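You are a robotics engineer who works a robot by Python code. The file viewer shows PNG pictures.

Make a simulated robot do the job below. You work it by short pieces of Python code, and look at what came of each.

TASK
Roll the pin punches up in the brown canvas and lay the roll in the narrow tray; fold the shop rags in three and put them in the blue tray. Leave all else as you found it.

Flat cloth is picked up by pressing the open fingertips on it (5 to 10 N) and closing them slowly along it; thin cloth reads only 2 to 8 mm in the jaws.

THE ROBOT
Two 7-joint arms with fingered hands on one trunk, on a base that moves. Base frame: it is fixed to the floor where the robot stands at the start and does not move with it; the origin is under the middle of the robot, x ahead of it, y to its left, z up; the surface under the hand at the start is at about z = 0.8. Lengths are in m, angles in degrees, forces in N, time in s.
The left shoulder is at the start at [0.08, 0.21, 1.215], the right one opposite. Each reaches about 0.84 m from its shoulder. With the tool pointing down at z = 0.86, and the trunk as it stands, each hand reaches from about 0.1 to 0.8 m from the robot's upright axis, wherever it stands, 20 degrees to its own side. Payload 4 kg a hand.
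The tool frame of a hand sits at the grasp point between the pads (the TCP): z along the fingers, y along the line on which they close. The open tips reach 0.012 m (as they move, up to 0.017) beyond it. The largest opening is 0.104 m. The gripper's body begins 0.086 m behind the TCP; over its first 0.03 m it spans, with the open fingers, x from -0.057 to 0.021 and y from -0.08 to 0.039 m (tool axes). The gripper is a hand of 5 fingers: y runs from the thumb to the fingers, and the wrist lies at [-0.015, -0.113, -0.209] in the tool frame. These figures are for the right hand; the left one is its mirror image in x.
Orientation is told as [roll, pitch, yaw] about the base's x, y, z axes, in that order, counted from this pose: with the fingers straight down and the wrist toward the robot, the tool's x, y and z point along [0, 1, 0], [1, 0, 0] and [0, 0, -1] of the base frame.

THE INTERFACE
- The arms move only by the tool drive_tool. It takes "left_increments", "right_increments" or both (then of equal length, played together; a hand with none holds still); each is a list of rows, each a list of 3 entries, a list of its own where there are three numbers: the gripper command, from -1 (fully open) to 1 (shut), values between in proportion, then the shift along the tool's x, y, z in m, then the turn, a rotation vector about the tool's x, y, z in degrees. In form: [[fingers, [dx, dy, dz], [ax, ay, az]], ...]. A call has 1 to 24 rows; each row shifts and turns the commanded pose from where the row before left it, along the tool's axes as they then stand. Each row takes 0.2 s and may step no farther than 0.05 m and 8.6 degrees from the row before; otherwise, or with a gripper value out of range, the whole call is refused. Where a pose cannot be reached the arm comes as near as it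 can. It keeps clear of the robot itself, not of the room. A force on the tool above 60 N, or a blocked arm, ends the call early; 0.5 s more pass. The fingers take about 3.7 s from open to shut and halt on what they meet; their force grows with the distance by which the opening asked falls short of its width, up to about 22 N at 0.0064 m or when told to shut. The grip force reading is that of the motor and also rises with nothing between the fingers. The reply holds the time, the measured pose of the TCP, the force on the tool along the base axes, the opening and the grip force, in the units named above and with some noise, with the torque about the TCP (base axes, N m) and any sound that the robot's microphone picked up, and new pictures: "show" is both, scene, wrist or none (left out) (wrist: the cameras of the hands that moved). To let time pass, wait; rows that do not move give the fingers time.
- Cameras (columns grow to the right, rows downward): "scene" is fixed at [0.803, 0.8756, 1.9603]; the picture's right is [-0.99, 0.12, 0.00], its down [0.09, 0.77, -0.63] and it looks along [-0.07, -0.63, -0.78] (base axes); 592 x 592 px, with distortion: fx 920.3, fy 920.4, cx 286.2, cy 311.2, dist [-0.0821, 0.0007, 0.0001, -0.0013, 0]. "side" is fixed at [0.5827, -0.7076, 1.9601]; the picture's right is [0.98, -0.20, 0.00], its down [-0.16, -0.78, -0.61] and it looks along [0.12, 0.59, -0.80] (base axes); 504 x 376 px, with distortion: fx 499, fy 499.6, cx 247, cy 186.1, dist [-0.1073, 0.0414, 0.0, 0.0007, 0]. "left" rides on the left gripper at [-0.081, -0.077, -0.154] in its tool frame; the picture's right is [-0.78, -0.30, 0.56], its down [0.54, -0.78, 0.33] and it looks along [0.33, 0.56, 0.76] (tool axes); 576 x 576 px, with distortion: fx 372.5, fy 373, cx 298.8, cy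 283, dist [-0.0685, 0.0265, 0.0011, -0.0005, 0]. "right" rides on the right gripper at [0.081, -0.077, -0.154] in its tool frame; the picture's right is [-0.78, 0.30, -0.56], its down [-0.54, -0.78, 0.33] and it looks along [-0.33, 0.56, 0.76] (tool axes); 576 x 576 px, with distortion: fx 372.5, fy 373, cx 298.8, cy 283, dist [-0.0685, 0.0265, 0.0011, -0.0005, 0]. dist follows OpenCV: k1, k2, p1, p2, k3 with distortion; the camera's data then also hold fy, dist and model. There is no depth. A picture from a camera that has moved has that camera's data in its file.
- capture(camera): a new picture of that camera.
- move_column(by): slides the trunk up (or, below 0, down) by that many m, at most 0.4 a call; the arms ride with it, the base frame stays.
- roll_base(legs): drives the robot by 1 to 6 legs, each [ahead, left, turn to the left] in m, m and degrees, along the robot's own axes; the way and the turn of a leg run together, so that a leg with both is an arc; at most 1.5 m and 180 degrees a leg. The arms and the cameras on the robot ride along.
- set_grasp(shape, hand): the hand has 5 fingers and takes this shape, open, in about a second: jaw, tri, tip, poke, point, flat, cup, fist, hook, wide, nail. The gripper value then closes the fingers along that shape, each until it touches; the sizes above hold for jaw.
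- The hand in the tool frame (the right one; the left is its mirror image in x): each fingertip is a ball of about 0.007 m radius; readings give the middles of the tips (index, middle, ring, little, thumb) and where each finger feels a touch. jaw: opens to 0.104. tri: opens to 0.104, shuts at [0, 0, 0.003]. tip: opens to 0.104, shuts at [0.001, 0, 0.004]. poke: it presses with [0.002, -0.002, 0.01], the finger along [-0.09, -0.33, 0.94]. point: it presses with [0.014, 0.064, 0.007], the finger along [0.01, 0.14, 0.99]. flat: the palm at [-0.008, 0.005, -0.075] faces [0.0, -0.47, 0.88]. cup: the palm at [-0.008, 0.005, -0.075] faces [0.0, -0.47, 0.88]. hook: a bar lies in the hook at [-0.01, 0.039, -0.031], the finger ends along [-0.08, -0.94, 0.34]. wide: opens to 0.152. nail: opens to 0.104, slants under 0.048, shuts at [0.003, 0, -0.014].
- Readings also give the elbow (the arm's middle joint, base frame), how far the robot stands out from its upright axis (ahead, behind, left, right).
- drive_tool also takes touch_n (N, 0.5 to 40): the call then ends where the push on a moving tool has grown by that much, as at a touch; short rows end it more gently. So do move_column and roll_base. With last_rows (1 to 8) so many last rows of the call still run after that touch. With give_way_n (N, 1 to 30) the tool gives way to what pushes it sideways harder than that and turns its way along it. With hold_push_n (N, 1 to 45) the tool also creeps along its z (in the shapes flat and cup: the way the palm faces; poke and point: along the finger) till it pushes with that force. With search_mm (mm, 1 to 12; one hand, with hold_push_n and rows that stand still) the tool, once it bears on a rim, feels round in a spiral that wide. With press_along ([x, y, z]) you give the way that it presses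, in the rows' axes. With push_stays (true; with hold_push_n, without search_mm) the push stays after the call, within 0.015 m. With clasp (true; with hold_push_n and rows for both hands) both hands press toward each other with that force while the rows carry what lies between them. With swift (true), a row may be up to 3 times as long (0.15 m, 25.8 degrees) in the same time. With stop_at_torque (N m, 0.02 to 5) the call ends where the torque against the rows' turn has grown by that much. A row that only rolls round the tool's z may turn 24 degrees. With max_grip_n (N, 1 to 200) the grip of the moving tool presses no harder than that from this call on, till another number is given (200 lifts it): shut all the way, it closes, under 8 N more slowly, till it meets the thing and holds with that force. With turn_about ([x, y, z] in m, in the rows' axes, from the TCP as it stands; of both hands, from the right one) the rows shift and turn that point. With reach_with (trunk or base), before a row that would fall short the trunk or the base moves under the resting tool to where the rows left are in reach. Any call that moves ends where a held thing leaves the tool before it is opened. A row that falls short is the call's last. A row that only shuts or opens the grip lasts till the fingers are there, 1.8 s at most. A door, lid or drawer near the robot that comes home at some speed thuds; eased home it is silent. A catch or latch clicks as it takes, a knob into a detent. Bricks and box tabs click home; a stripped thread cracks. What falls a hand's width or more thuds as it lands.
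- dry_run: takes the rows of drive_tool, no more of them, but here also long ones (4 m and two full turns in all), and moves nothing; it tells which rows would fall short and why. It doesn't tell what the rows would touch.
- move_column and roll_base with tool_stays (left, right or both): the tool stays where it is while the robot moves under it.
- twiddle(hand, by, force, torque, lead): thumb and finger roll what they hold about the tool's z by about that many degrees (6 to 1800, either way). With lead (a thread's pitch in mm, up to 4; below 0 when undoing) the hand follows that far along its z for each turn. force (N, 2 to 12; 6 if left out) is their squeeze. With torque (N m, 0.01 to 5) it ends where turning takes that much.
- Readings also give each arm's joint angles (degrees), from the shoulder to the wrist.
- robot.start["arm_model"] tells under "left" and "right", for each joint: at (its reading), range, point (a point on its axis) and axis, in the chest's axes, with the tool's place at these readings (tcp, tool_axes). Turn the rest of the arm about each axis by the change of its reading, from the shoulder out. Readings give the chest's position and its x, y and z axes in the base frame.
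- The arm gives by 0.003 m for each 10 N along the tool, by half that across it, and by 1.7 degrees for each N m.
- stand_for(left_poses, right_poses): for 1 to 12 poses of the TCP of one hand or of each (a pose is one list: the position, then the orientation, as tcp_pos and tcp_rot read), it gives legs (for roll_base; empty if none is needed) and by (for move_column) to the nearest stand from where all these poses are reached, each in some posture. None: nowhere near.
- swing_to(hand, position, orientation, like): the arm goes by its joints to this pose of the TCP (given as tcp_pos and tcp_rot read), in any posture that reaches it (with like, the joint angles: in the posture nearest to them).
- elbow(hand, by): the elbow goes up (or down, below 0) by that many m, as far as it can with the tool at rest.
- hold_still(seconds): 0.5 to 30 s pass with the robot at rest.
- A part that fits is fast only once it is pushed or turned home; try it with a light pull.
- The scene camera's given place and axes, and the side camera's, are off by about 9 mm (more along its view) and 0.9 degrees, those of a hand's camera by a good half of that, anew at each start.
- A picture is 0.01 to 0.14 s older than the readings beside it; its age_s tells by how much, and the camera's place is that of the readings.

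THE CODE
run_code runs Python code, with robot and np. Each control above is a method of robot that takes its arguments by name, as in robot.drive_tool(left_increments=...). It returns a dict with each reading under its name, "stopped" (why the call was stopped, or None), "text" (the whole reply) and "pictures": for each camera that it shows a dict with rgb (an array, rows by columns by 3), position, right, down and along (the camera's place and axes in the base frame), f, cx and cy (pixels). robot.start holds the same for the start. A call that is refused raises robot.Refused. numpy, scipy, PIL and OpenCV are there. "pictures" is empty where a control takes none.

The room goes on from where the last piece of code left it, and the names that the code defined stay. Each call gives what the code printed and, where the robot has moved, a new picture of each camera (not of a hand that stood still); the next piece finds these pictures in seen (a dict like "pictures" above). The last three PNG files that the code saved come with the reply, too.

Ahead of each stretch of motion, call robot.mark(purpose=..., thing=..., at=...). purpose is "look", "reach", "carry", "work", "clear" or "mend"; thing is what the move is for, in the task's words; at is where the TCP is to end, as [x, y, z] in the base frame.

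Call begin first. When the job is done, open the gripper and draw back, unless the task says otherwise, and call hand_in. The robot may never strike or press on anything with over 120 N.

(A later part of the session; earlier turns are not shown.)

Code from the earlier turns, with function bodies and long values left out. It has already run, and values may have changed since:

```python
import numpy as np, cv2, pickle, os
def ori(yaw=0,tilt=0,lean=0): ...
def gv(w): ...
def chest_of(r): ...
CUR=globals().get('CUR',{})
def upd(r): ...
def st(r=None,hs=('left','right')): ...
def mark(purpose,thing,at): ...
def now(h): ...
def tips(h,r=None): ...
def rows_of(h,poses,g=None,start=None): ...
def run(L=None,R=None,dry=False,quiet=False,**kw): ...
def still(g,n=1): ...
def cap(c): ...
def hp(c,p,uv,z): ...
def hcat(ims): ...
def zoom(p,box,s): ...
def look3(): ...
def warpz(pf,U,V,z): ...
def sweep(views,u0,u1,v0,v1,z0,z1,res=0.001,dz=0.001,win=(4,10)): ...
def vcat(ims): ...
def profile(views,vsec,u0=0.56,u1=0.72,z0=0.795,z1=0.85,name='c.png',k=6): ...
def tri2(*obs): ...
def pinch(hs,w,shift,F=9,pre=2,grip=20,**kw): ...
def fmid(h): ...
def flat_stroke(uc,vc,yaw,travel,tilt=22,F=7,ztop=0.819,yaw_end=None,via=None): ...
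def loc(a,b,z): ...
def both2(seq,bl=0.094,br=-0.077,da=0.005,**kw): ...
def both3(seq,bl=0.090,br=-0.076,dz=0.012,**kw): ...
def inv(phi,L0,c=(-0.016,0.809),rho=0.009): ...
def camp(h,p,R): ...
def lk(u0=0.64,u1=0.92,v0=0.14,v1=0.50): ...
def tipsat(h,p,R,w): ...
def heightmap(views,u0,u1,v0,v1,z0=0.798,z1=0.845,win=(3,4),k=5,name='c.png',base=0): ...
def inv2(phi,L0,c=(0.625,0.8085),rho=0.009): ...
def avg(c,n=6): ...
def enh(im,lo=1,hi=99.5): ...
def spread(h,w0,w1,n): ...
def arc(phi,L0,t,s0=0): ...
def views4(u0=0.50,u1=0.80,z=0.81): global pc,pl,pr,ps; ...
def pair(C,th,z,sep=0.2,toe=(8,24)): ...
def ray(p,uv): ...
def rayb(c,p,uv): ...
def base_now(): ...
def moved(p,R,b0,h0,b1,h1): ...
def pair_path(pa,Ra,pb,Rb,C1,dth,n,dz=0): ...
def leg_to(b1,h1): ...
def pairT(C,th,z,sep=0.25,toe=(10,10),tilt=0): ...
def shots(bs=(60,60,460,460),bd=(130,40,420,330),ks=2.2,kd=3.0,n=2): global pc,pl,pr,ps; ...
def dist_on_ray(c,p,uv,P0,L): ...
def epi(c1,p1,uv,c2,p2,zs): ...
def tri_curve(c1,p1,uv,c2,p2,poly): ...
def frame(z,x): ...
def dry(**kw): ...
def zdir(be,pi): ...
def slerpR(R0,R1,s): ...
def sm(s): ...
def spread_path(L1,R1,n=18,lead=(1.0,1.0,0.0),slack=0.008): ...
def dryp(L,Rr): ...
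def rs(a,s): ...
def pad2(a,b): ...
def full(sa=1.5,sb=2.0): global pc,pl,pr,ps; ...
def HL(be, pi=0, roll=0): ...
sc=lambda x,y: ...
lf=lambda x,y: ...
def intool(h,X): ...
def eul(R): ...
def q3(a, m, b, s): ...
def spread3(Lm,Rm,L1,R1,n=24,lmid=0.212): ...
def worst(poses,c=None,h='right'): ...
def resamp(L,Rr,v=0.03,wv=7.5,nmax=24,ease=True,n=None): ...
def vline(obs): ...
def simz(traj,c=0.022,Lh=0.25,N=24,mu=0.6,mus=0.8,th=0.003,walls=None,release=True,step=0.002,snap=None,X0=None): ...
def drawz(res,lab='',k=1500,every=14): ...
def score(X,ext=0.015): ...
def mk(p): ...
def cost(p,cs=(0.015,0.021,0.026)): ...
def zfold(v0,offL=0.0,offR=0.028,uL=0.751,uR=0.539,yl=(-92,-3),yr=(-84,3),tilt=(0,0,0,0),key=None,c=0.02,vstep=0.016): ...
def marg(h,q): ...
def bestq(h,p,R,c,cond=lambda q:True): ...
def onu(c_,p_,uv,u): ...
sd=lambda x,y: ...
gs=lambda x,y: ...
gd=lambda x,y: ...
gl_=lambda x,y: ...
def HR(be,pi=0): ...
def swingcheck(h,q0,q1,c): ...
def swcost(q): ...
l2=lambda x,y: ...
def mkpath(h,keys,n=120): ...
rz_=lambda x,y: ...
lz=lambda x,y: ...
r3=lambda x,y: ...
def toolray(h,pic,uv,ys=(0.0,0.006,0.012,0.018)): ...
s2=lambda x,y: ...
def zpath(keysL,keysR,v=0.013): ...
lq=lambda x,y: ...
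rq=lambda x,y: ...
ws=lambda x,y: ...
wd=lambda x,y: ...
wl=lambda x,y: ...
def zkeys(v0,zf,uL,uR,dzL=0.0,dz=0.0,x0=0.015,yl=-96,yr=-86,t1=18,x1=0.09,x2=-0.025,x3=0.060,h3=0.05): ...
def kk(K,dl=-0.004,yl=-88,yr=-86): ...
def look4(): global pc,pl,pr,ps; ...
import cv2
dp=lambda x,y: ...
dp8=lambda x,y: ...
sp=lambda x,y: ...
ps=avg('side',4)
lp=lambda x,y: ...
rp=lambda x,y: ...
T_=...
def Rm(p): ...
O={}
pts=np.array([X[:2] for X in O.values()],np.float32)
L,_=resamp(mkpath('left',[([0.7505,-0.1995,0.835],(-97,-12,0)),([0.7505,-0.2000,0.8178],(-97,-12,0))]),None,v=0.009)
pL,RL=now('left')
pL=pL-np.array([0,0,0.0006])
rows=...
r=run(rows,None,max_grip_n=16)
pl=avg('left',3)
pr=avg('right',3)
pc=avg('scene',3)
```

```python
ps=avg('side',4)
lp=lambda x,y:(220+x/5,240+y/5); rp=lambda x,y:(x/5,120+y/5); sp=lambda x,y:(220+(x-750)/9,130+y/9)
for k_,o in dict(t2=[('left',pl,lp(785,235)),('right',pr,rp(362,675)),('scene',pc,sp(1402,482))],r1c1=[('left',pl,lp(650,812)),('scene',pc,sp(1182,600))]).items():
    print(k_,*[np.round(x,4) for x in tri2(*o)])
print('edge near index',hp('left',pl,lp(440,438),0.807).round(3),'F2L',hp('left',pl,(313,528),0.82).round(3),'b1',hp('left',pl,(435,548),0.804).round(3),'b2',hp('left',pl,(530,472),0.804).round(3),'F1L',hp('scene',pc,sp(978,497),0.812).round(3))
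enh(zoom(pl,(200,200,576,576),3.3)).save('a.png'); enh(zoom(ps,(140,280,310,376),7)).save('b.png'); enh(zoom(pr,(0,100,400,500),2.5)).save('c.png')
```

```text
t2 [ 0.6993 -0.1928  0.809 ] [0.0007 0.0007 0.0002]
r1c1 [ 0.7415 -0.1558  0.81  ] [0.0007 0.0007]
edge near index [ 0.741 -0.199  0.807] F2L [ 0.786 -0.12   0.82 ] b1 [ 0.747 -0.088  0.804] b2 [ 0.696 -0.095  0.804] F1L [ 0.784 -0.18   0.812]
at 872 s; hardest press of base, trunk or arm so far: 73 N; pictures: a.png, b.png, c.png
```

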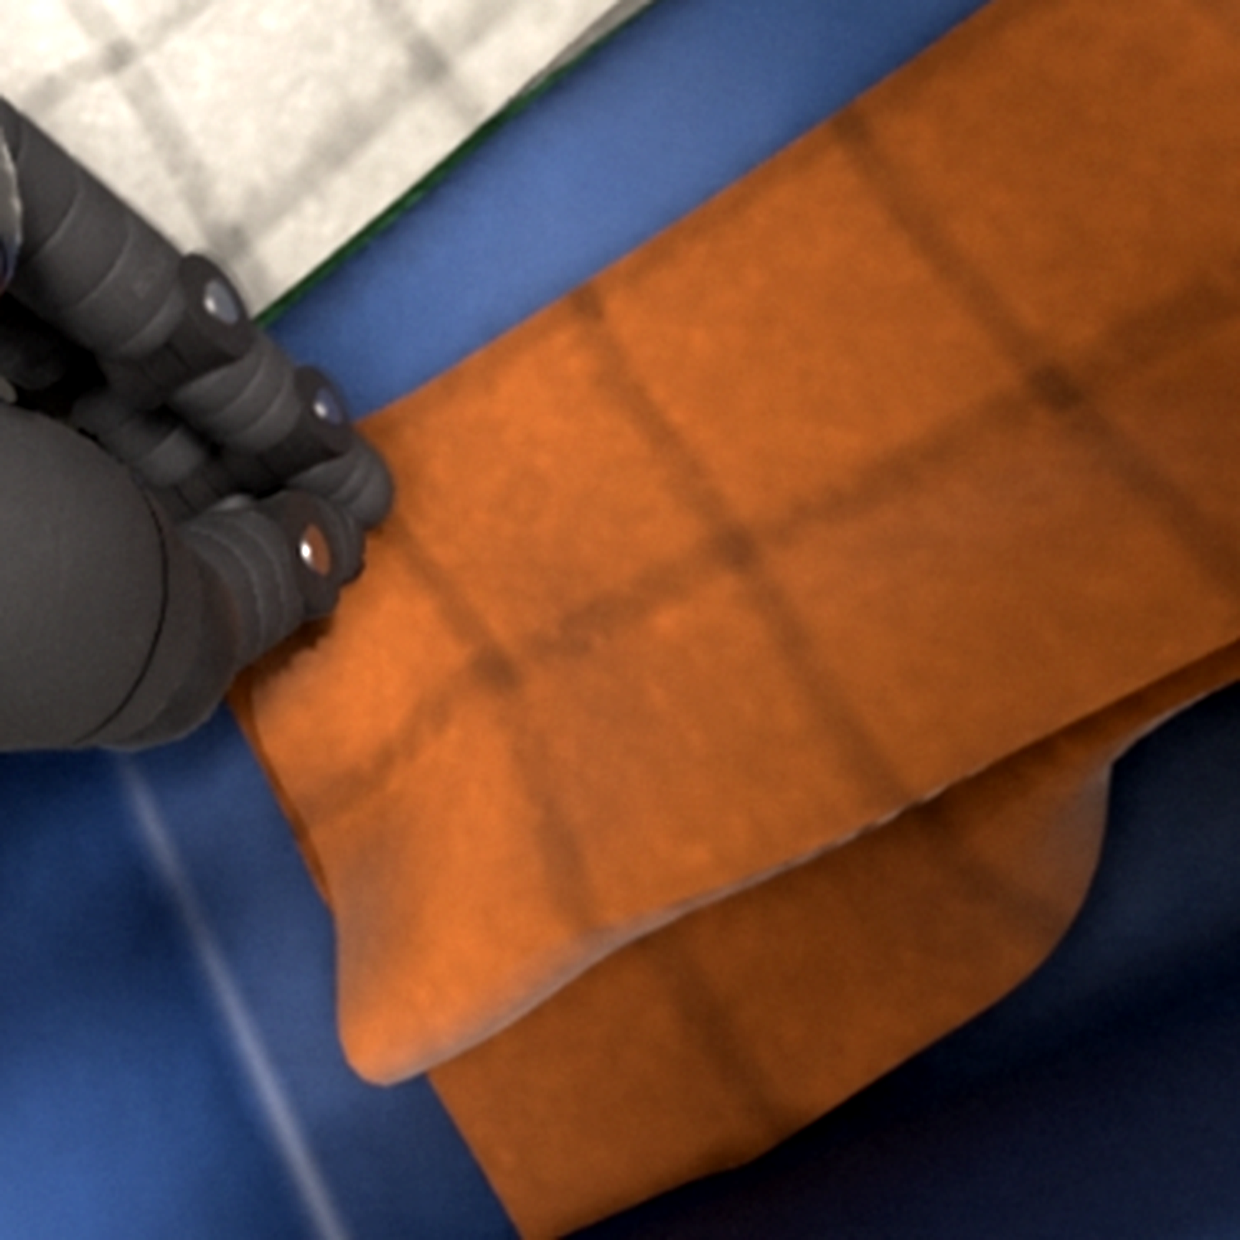

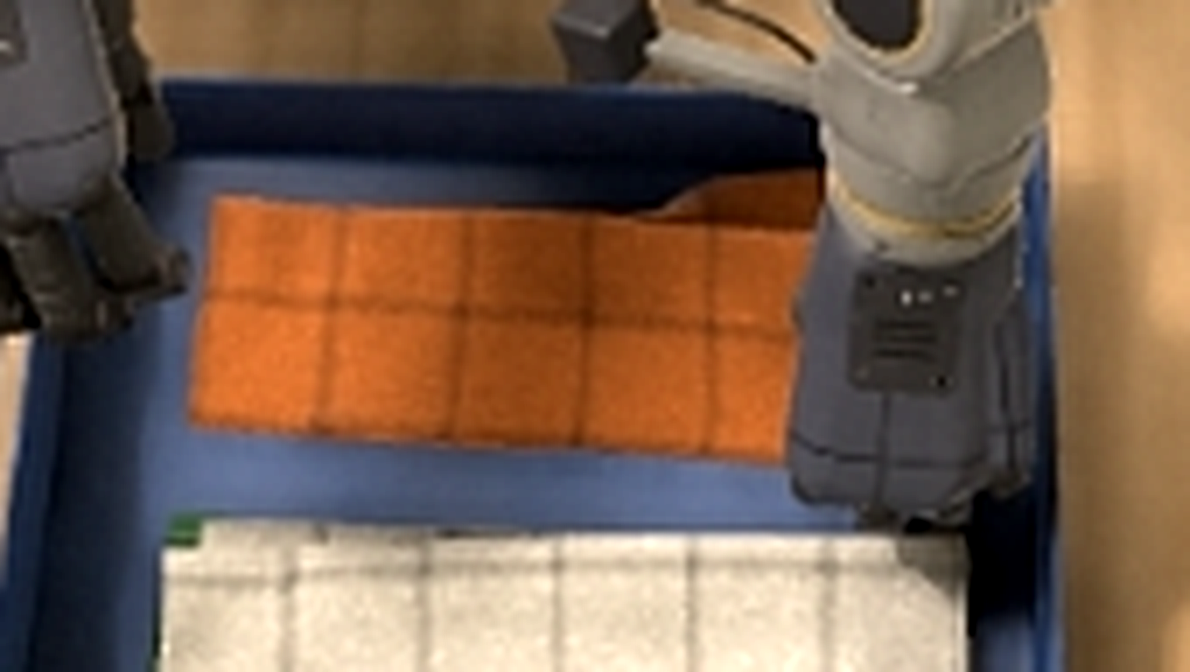

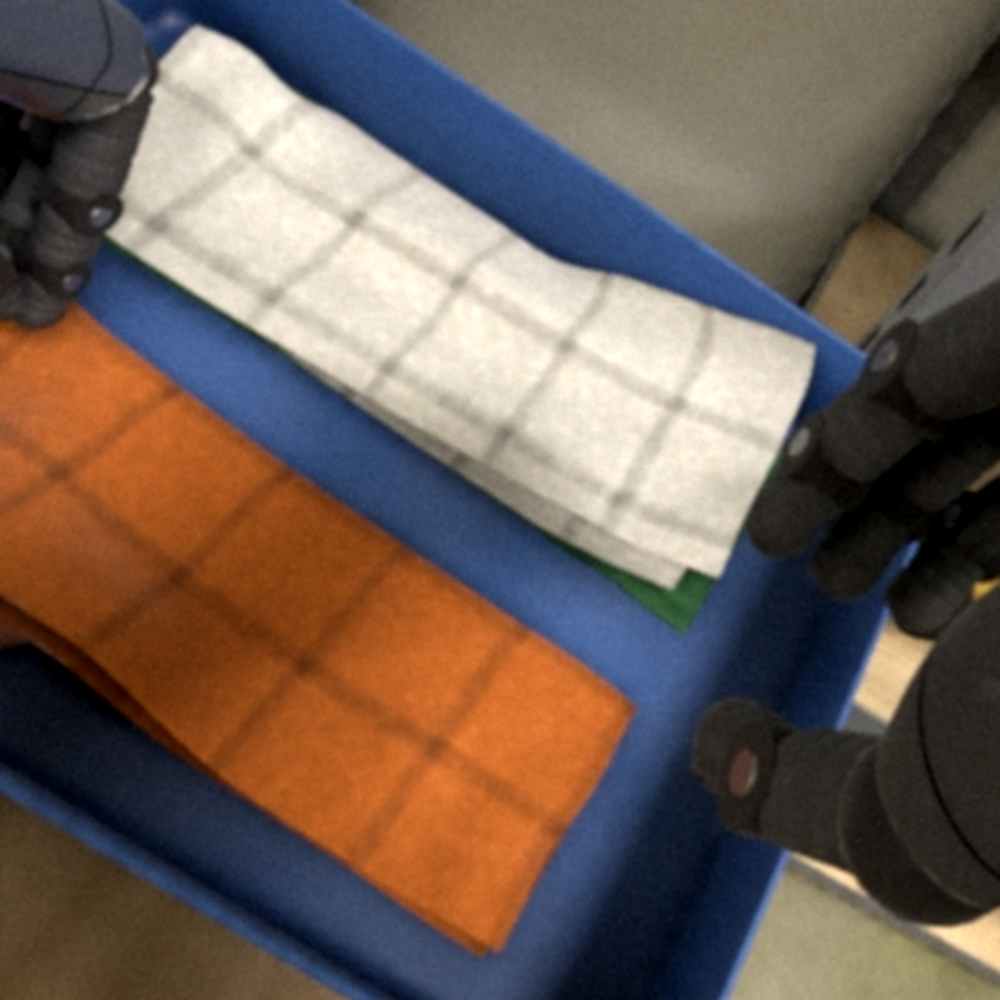

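```python
pL,RL=now('left')
mark('mend','orange shop rag',[0.752,-0.168,0.818])
rows=rows_of('left',[(pL+np.array([0,0.004*i,0]),RL) for i in range(1,6)],1.0)
r=run(rows,None,hold_push_n=4); assert r['stopped'] is None
print(np.array(tips('left')).round(4))
pl=cap('left'); pr=cap('right'); ps=avg('side',3); pc=cap('scene')
enh(zoom(pl,(200,200,576,576),3.3)).save('a.png'); hcat([enh(zoom(ps,(140,280,310,376),5)),enh(zoom(pc,(210,100,430,240),4))]).save('b.png'); enh(zoom(pr,(0,100,400,500),2.5)).save('c.png')
```

```text
t 874.0 stopped None
  left p [ 0.7521 -0.1689  0.8186] lean,tilt,yaw [ -0.1 -12.2 -97.2] F [-0.1  1.5  3.3] w 0.0 gf 15.2 q [-72. -32. 101.  70.  52. -63. -53.] el [0.59 0.13 1.09]
  > stops so far: 3
[[ 0.7472 -0.1715  0.8133]
 [ 0.7629 -0.1685  0.8145]
 [ 0.78   -0.173   0.8189]
 [ 0.7927 -0.1791  0.8299]
 [ 0.7533 -0.168   0.8182]]
at 877 s; hardest press of base, trunk or arm so far: 73 N; pictures: scene, left, side, a.png, b.png, c.png
```

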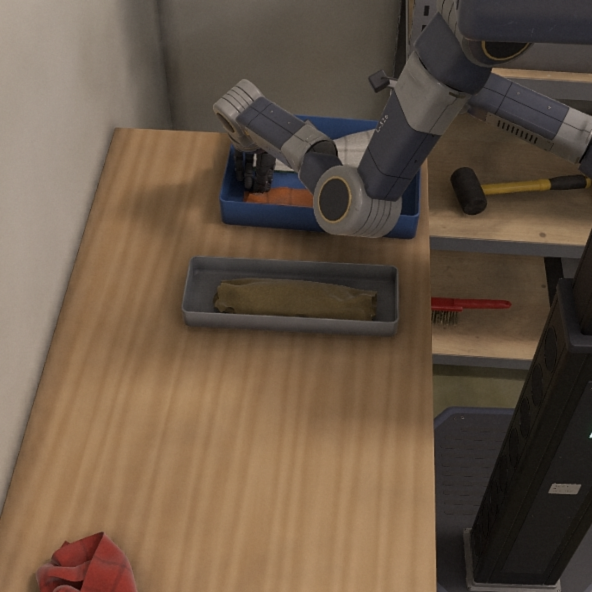

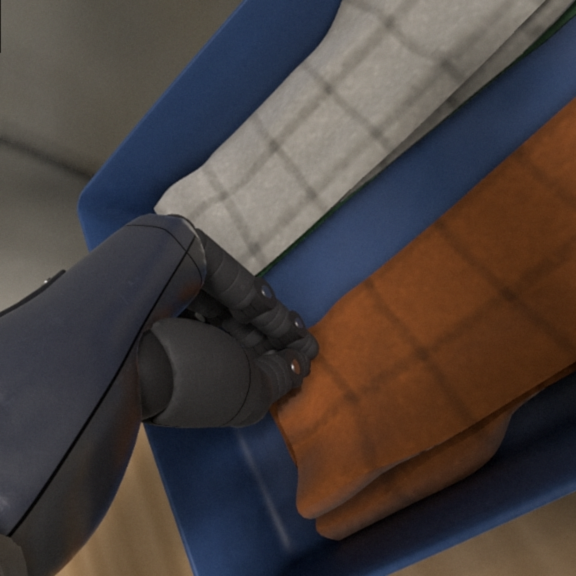

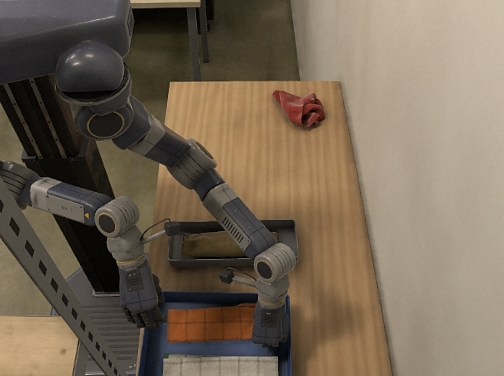

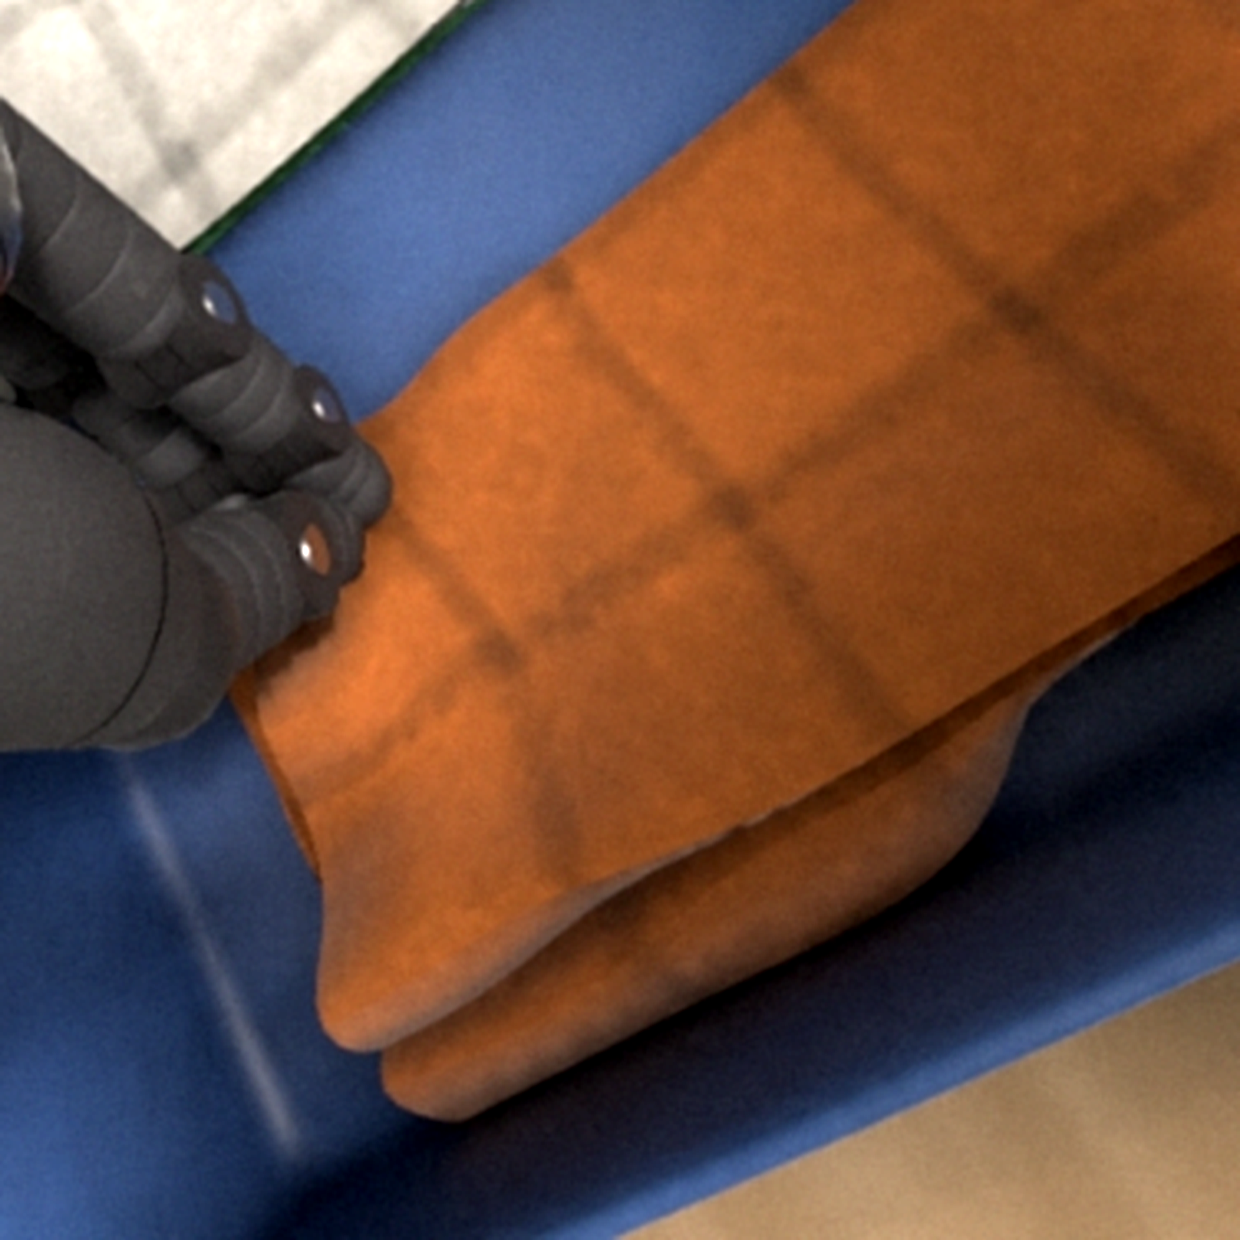

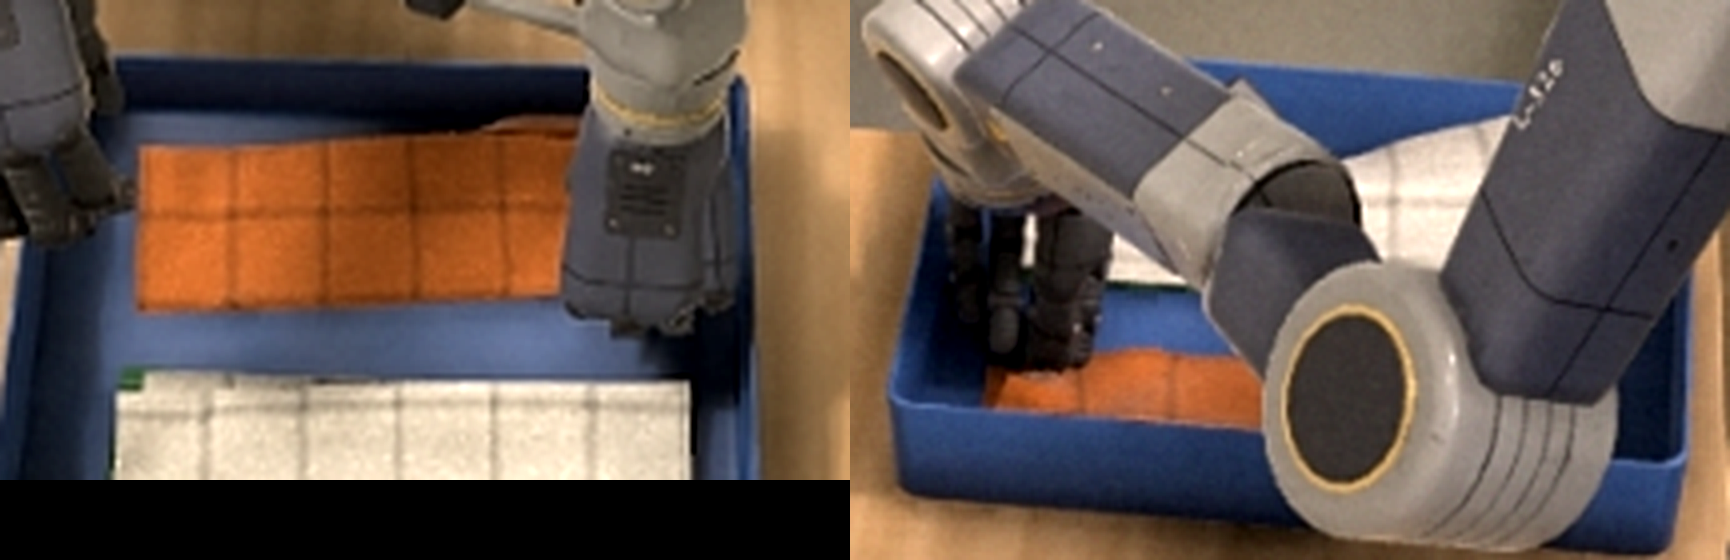

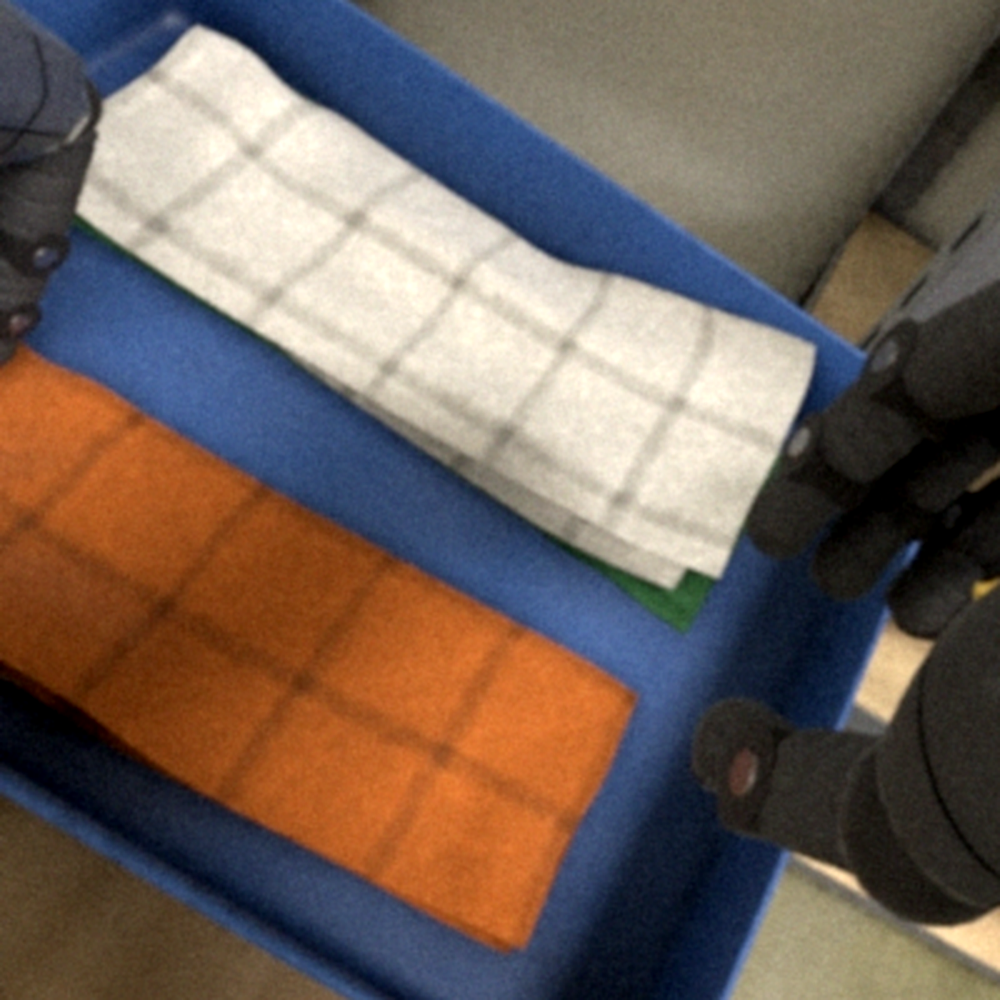

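```python
pL,RL=now('left')
mark('clear','orange shop rag',[0.76,-0.155,0.90])
L,_=resamp(mkpath('left',[(pL+np.array([0,0,0.02]),(-97,-12,0)),([0.76,-0.155,0.905],(-90,-6,0))]),None,v=0.02)
rows=rows_of('left',L,1.0)
for i in range(2,len(rows)): rows[i][0]=gv(0.028)
r=run(rows,None); assert r['stopped'] is None
pl=avg('left',4); pr=avg('right',4); ps=avg('side',6); pc=avg('scene',6)
enh(zoom(pl,(200,150,576,520),3.3)).save('a.png'); hcat([enh(zoom(ps,(140,280,310,376),5)),enh(zoom(pr,(0,100,400,500),2))]).save('b.png')
hcat([enh(zoom(ps,(265,80,335,135),13)),enh(zoom(pc,(25,520,150,592),8))]).save('c.png')
```

```text
rows 6 load 0.87
t 879.3 stopped None
  left p [ 0.7603 -0.1543  0.9048] lean,tilt,yaw [  0.2  -6.  -89.7] F [ 0.3  0.7 -1.2] w 0.0286 gf 0.0 q [-59. -32. 102.  87.  53. -72. -47.] el [0.57 0.16 1.09]
  > stops so far: 3
at 879 s; hardest press of base, trunk or arm so far: 73 N; pictures: scene, left, side, a.png, b.png, c.png
```

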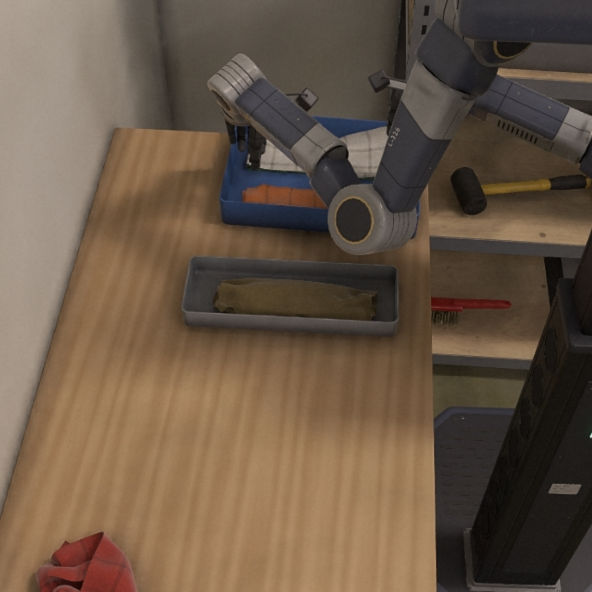

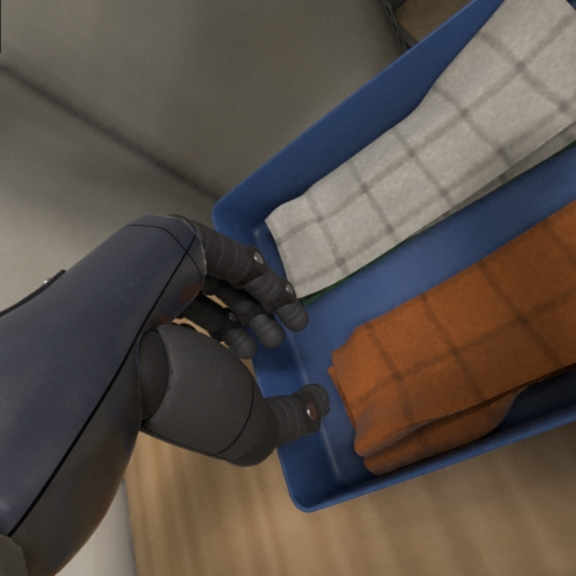

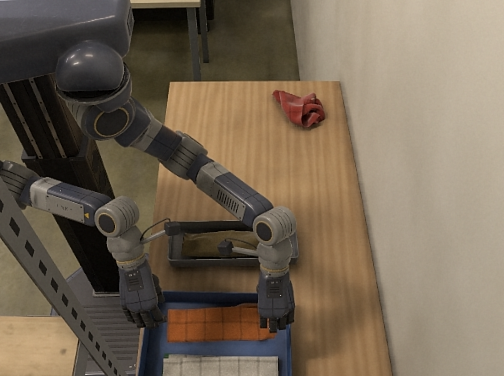

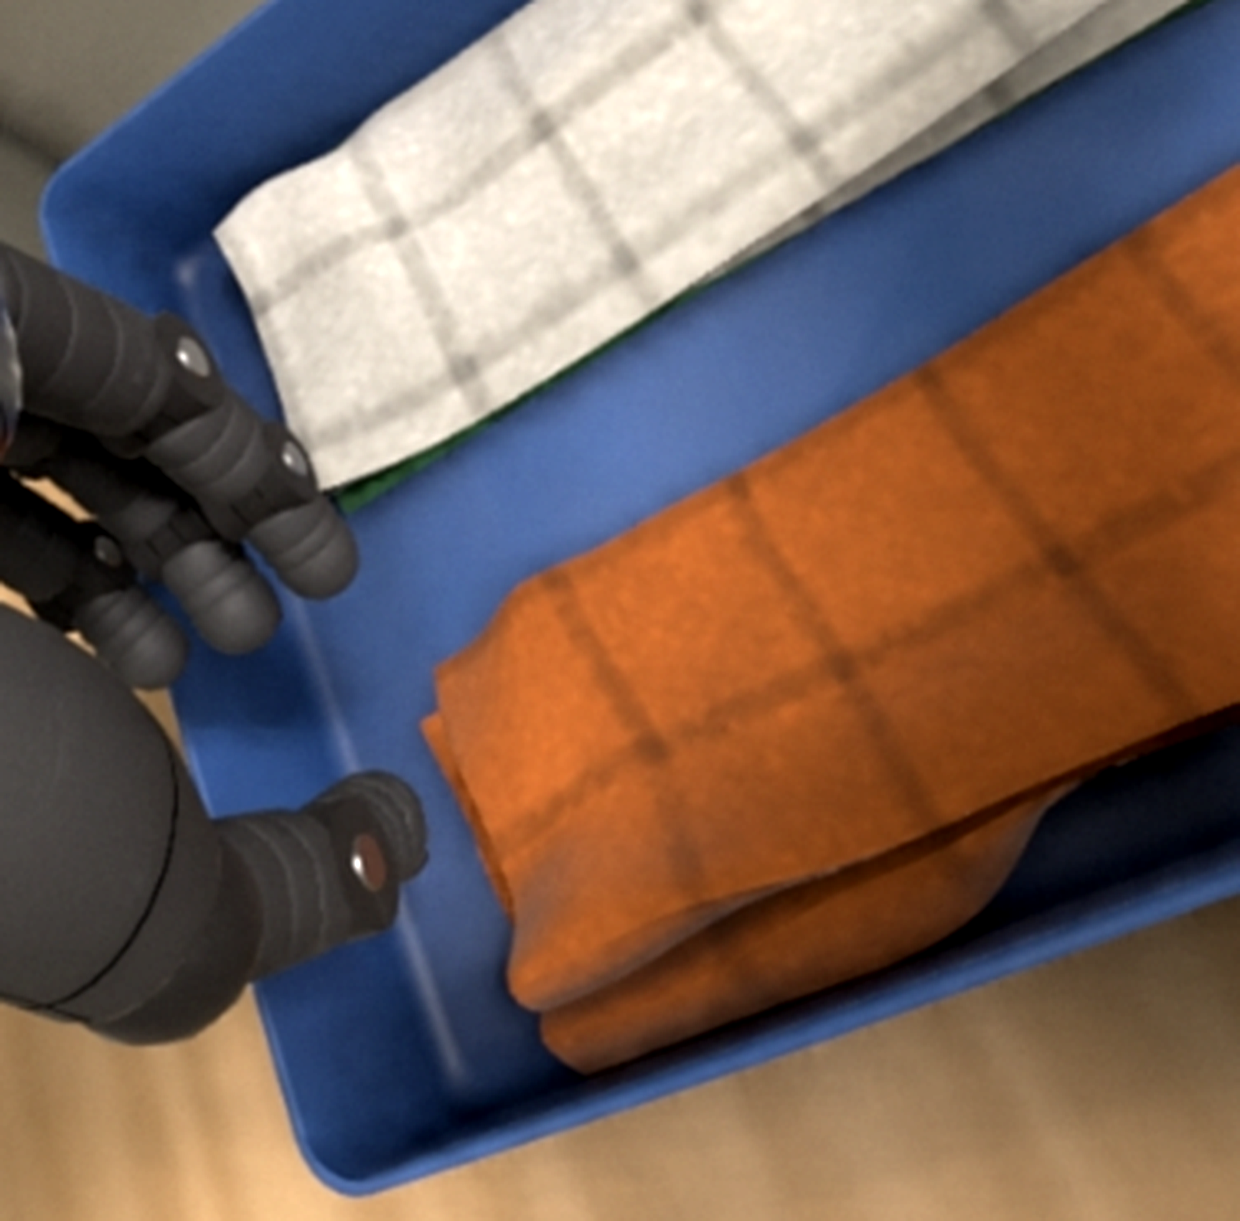

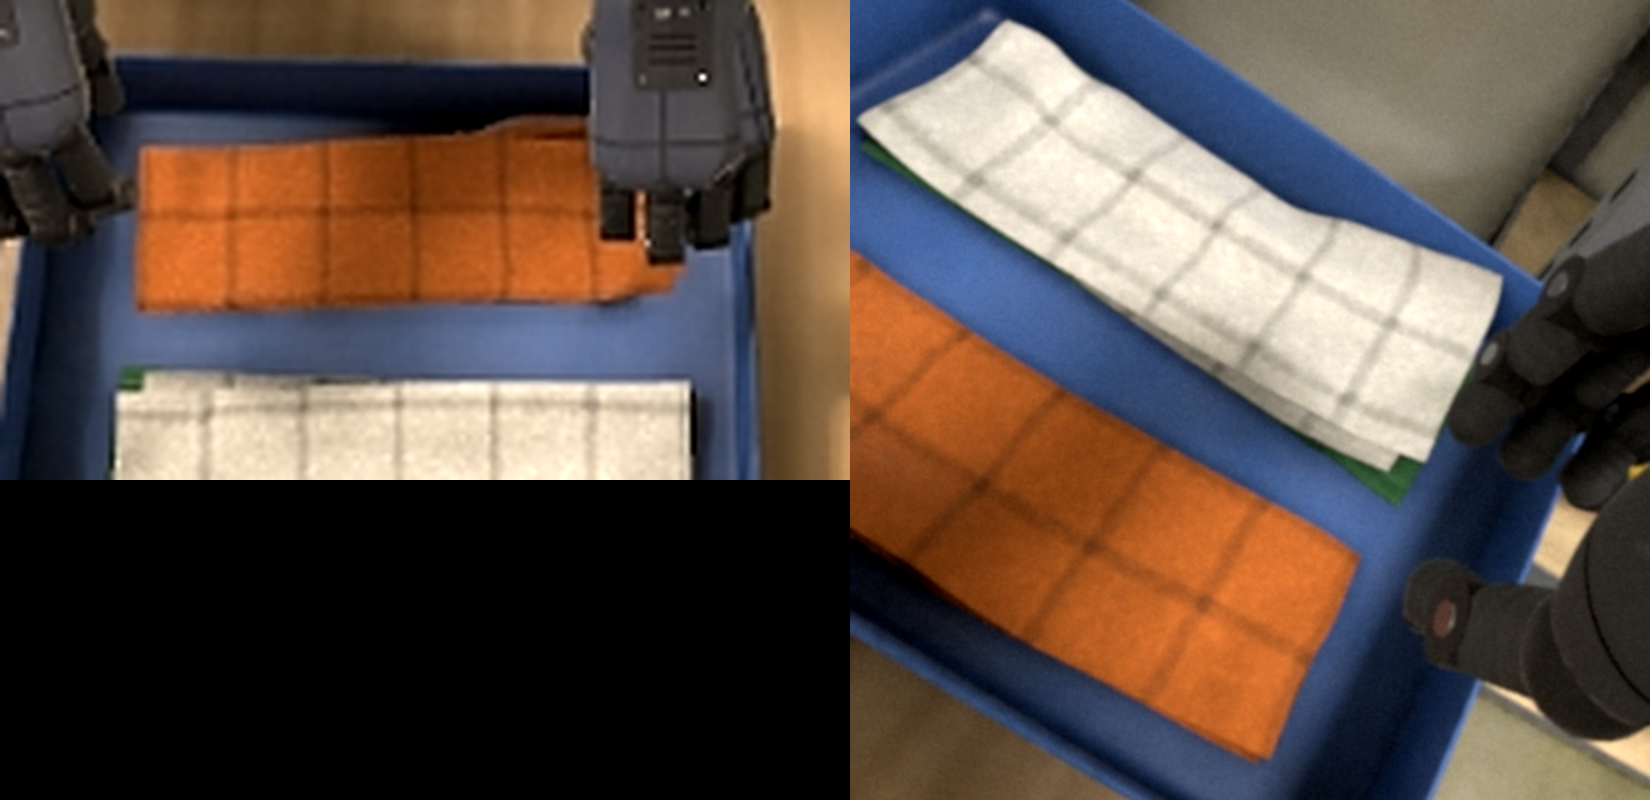

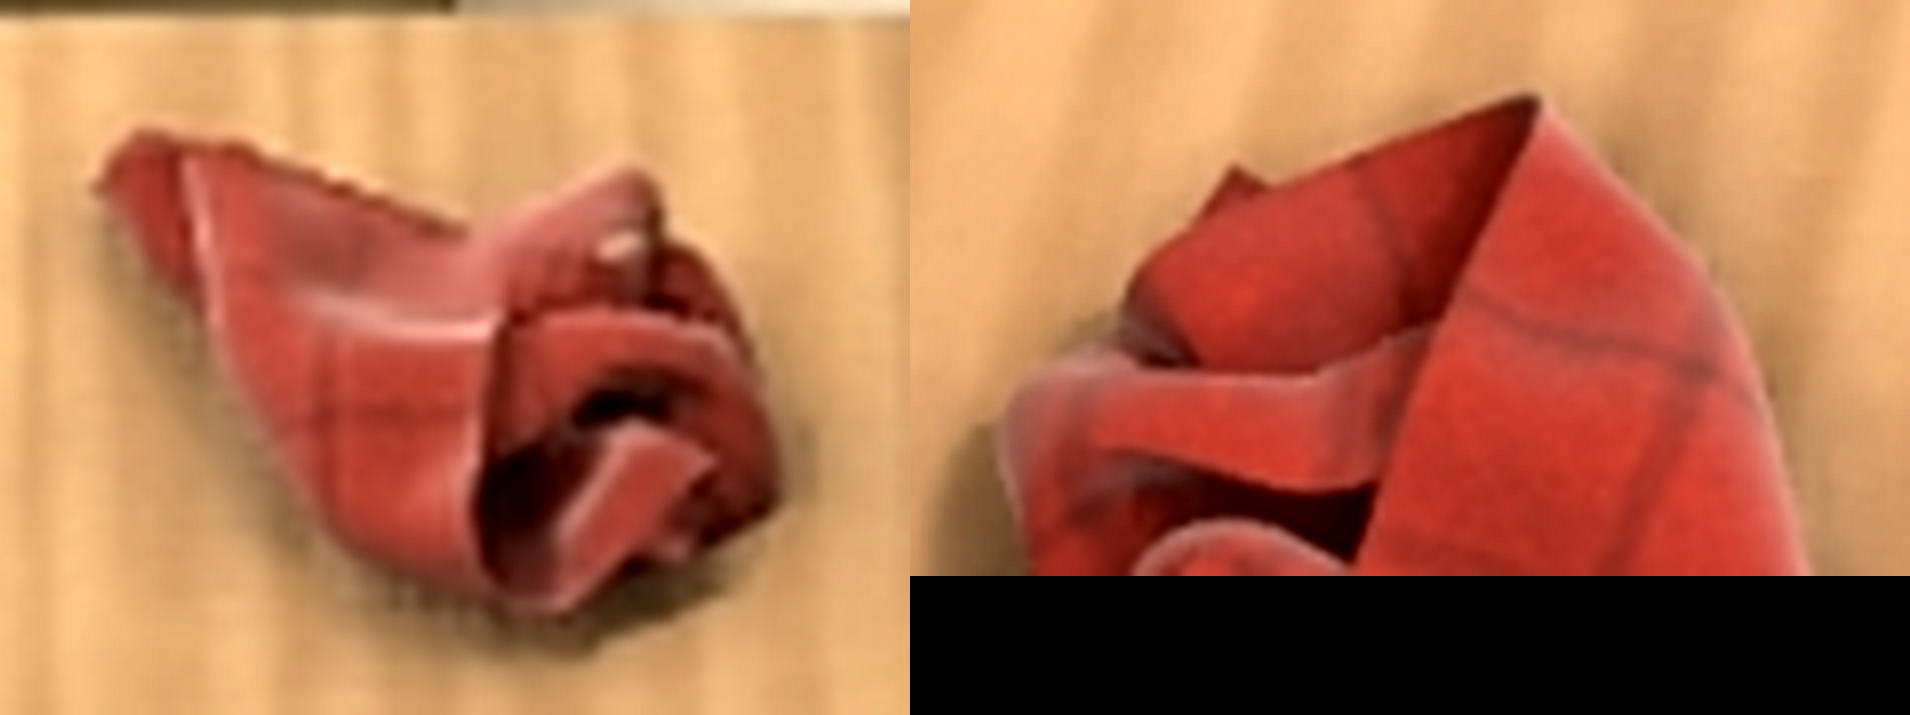

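```python
dp=lambda x,y:(265+x/13,80+y/13); sp=lambda x,y:(25+(x-910)/8,520+y/8)
S_={'tip':(1232,165),'loop':(1535,95),'fold':(1125,300),'edge':(1270,187),'line':(1350,160),'e2':(1465,290)}
D_={'tip':(715,462),'top':(645,420),'low':(685,555),'bot':(550,610),'loopL':(478,520),'knee':(560,530),'ridge':(495,315),'e2':(483,410),'botL':(490,580)}
for a,xy in S_.items():
    for b,uv in D_.items():
        X,e=tri2(('scene',pc,sp(*xy)),('side',ps,dp(*uv)))
        if e[0]<0.004 and 0.795<X[2]<0.9: print(a,b,X.round(3),e[0])
for b,uv,z in [('left tip',(95,185),0.81),('left top',(145,130),0.82),('ridge',(495,315),0.86),('back lobe',(635,170),0.83),('right',(778,495),0.81)]: print(b,hp('side',ps,dp(*uv),z).round(3))
```

```text
tip top [0.952 0.534 0.85 ] 0.0005
tip low [0.962 0.52  0.817] 0.0007
loop loopL [0.908 0.513 0.838] 0.0005
loop e2 [0.905 0.524 0.863] 0.0037
loop botL [0.912 0.506 0.823] 0.0006
fold tip [0.973 0.547 0.822] 0.0001
edge top [0.949 0.536 0.847] 0.0028
e2 loopL [0.916 0.537 0.814] 0.0028
e2 e2 [0.913 0.548 0.84 ] 0.0005
e2 botL [0.92  0.531 0.799] 0.0028
left tip [0.825 0.665 0.81 ]
left top [0.839 0.675 0.82 ]
ridge [0.916 0.561 0.86 ]
back lobe [0.963 0.646 0.83 ]
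right [0.991 0.547 0.81 ]
at 879 s; hardest press of base, trunk or arm so far: 73 N; pictures: none, as the robot has not moved
```

```python
Lk=[([0.80,0.10,0.975],(-30,5,0)),([0.82,0.45,1.01],(42,15,0))]; Rk=[([0.48,-0.15,0.96],(-82,0,40)),([0.43,-0.135,0.96],(-80,0,68))]
L,Rr=resamp(mkpath('left',Lk),mkpath('right',Rk),v=0.04,wv=7.5); print(dryp(L,Rr),worst(Rr).round(3))
```

```text
rows 19 load 0.98
OK [-0.186 -0.193 -0.2   -0.205 -0.21  -0.215 -0.219 -0.222 -0.225 -0.227 -0.229 -0.23  -0.231 -0.231 -0.231 -0.231 -0.23  -0.228 -0.227]
at 879 s; hardest press of base, trunk or arm so far: 73 N; pictures: scene, side
```

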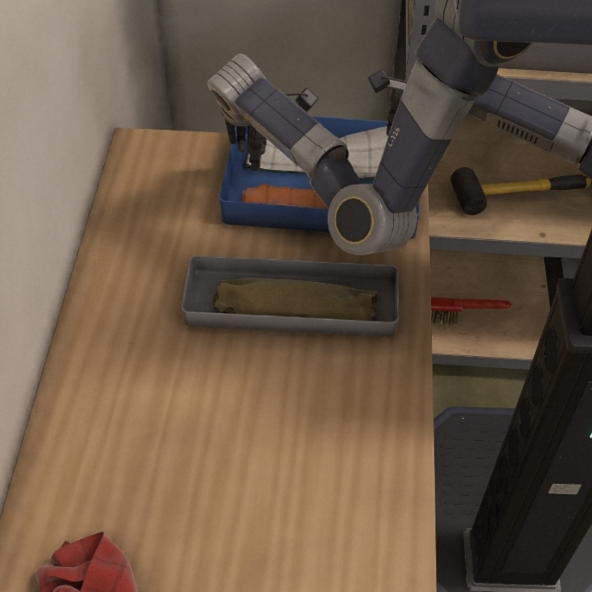

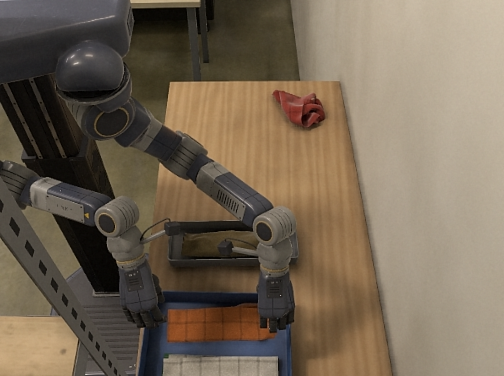

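```python
mark('reach','red shop rag',[0.95,0.53,0.85])
r=run(rows_of('left',L,gv(0.028)),rows_of('right',Rr)); assert r['stopped'] is None
pl0=avg('left',4)
r=robot.move_column(by=-0.07); upd(r); st(); assert r['stopped'] is None
pl=avg('left',6); pc=avg('scene',4); ps=avg('side',4)
hcat([enh(zoom(pl0,(0,0,576,576),1.5)),enh(zoom(pl,(0,0,576,576),1.5))]).save('a.png')
print(chest_of(CUR)[0])
```

```text
t 884.2 stopped None
  left p [0.8191 0.4511 1.0076] lean,tilt,yaw [-0.2 14.9 41.8] F [-0.5  2.7  0.3] w 0.0286 gf 0.1 q [ -1. -33. 124.  87.  17. -54.  13.] el [0.43 0.22 1.09]
  right p [ 0.4302 -0.1356  0.9599] lean,tilt,yaw [ 67.9   0.1 -80. ] F [-0.4  1.8  2.3] w 0.0286 gf 0.0 q [-84. -14.  20.  93. -20.  -8. 101.] el [-0.06  0.07  1.06]
  > stops so far: 3
t 885.6 stopped None
  left p [0.8191 0.4511 0.9391] lean,tilt,yaw [-0.2 15.  41.8] F [ 2.3  5.2 -0.2] w 0.0286 gf 0.1 q [ -1. -33. 124.  87.  17. -54.  14.] el [0.44 0.22 1.02]
  right p [ 0.4296 -0.136   0.8907] lean,tilt,yaw [ 67.9   0.2 -80.1] F [-1.6  2.4  0.5] w 0.0286 gf 0.1 q [-83. -14.  20.  93. -18.  -8. 100.] el [-0.06  0.07  0.99]
  > stops so far: 3
[0.2414 0.1389 1.2758]
at 886 s; hardest press of base, trunk or arm so far: 73 N; pictures: scene, right, left, side, a.png
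```

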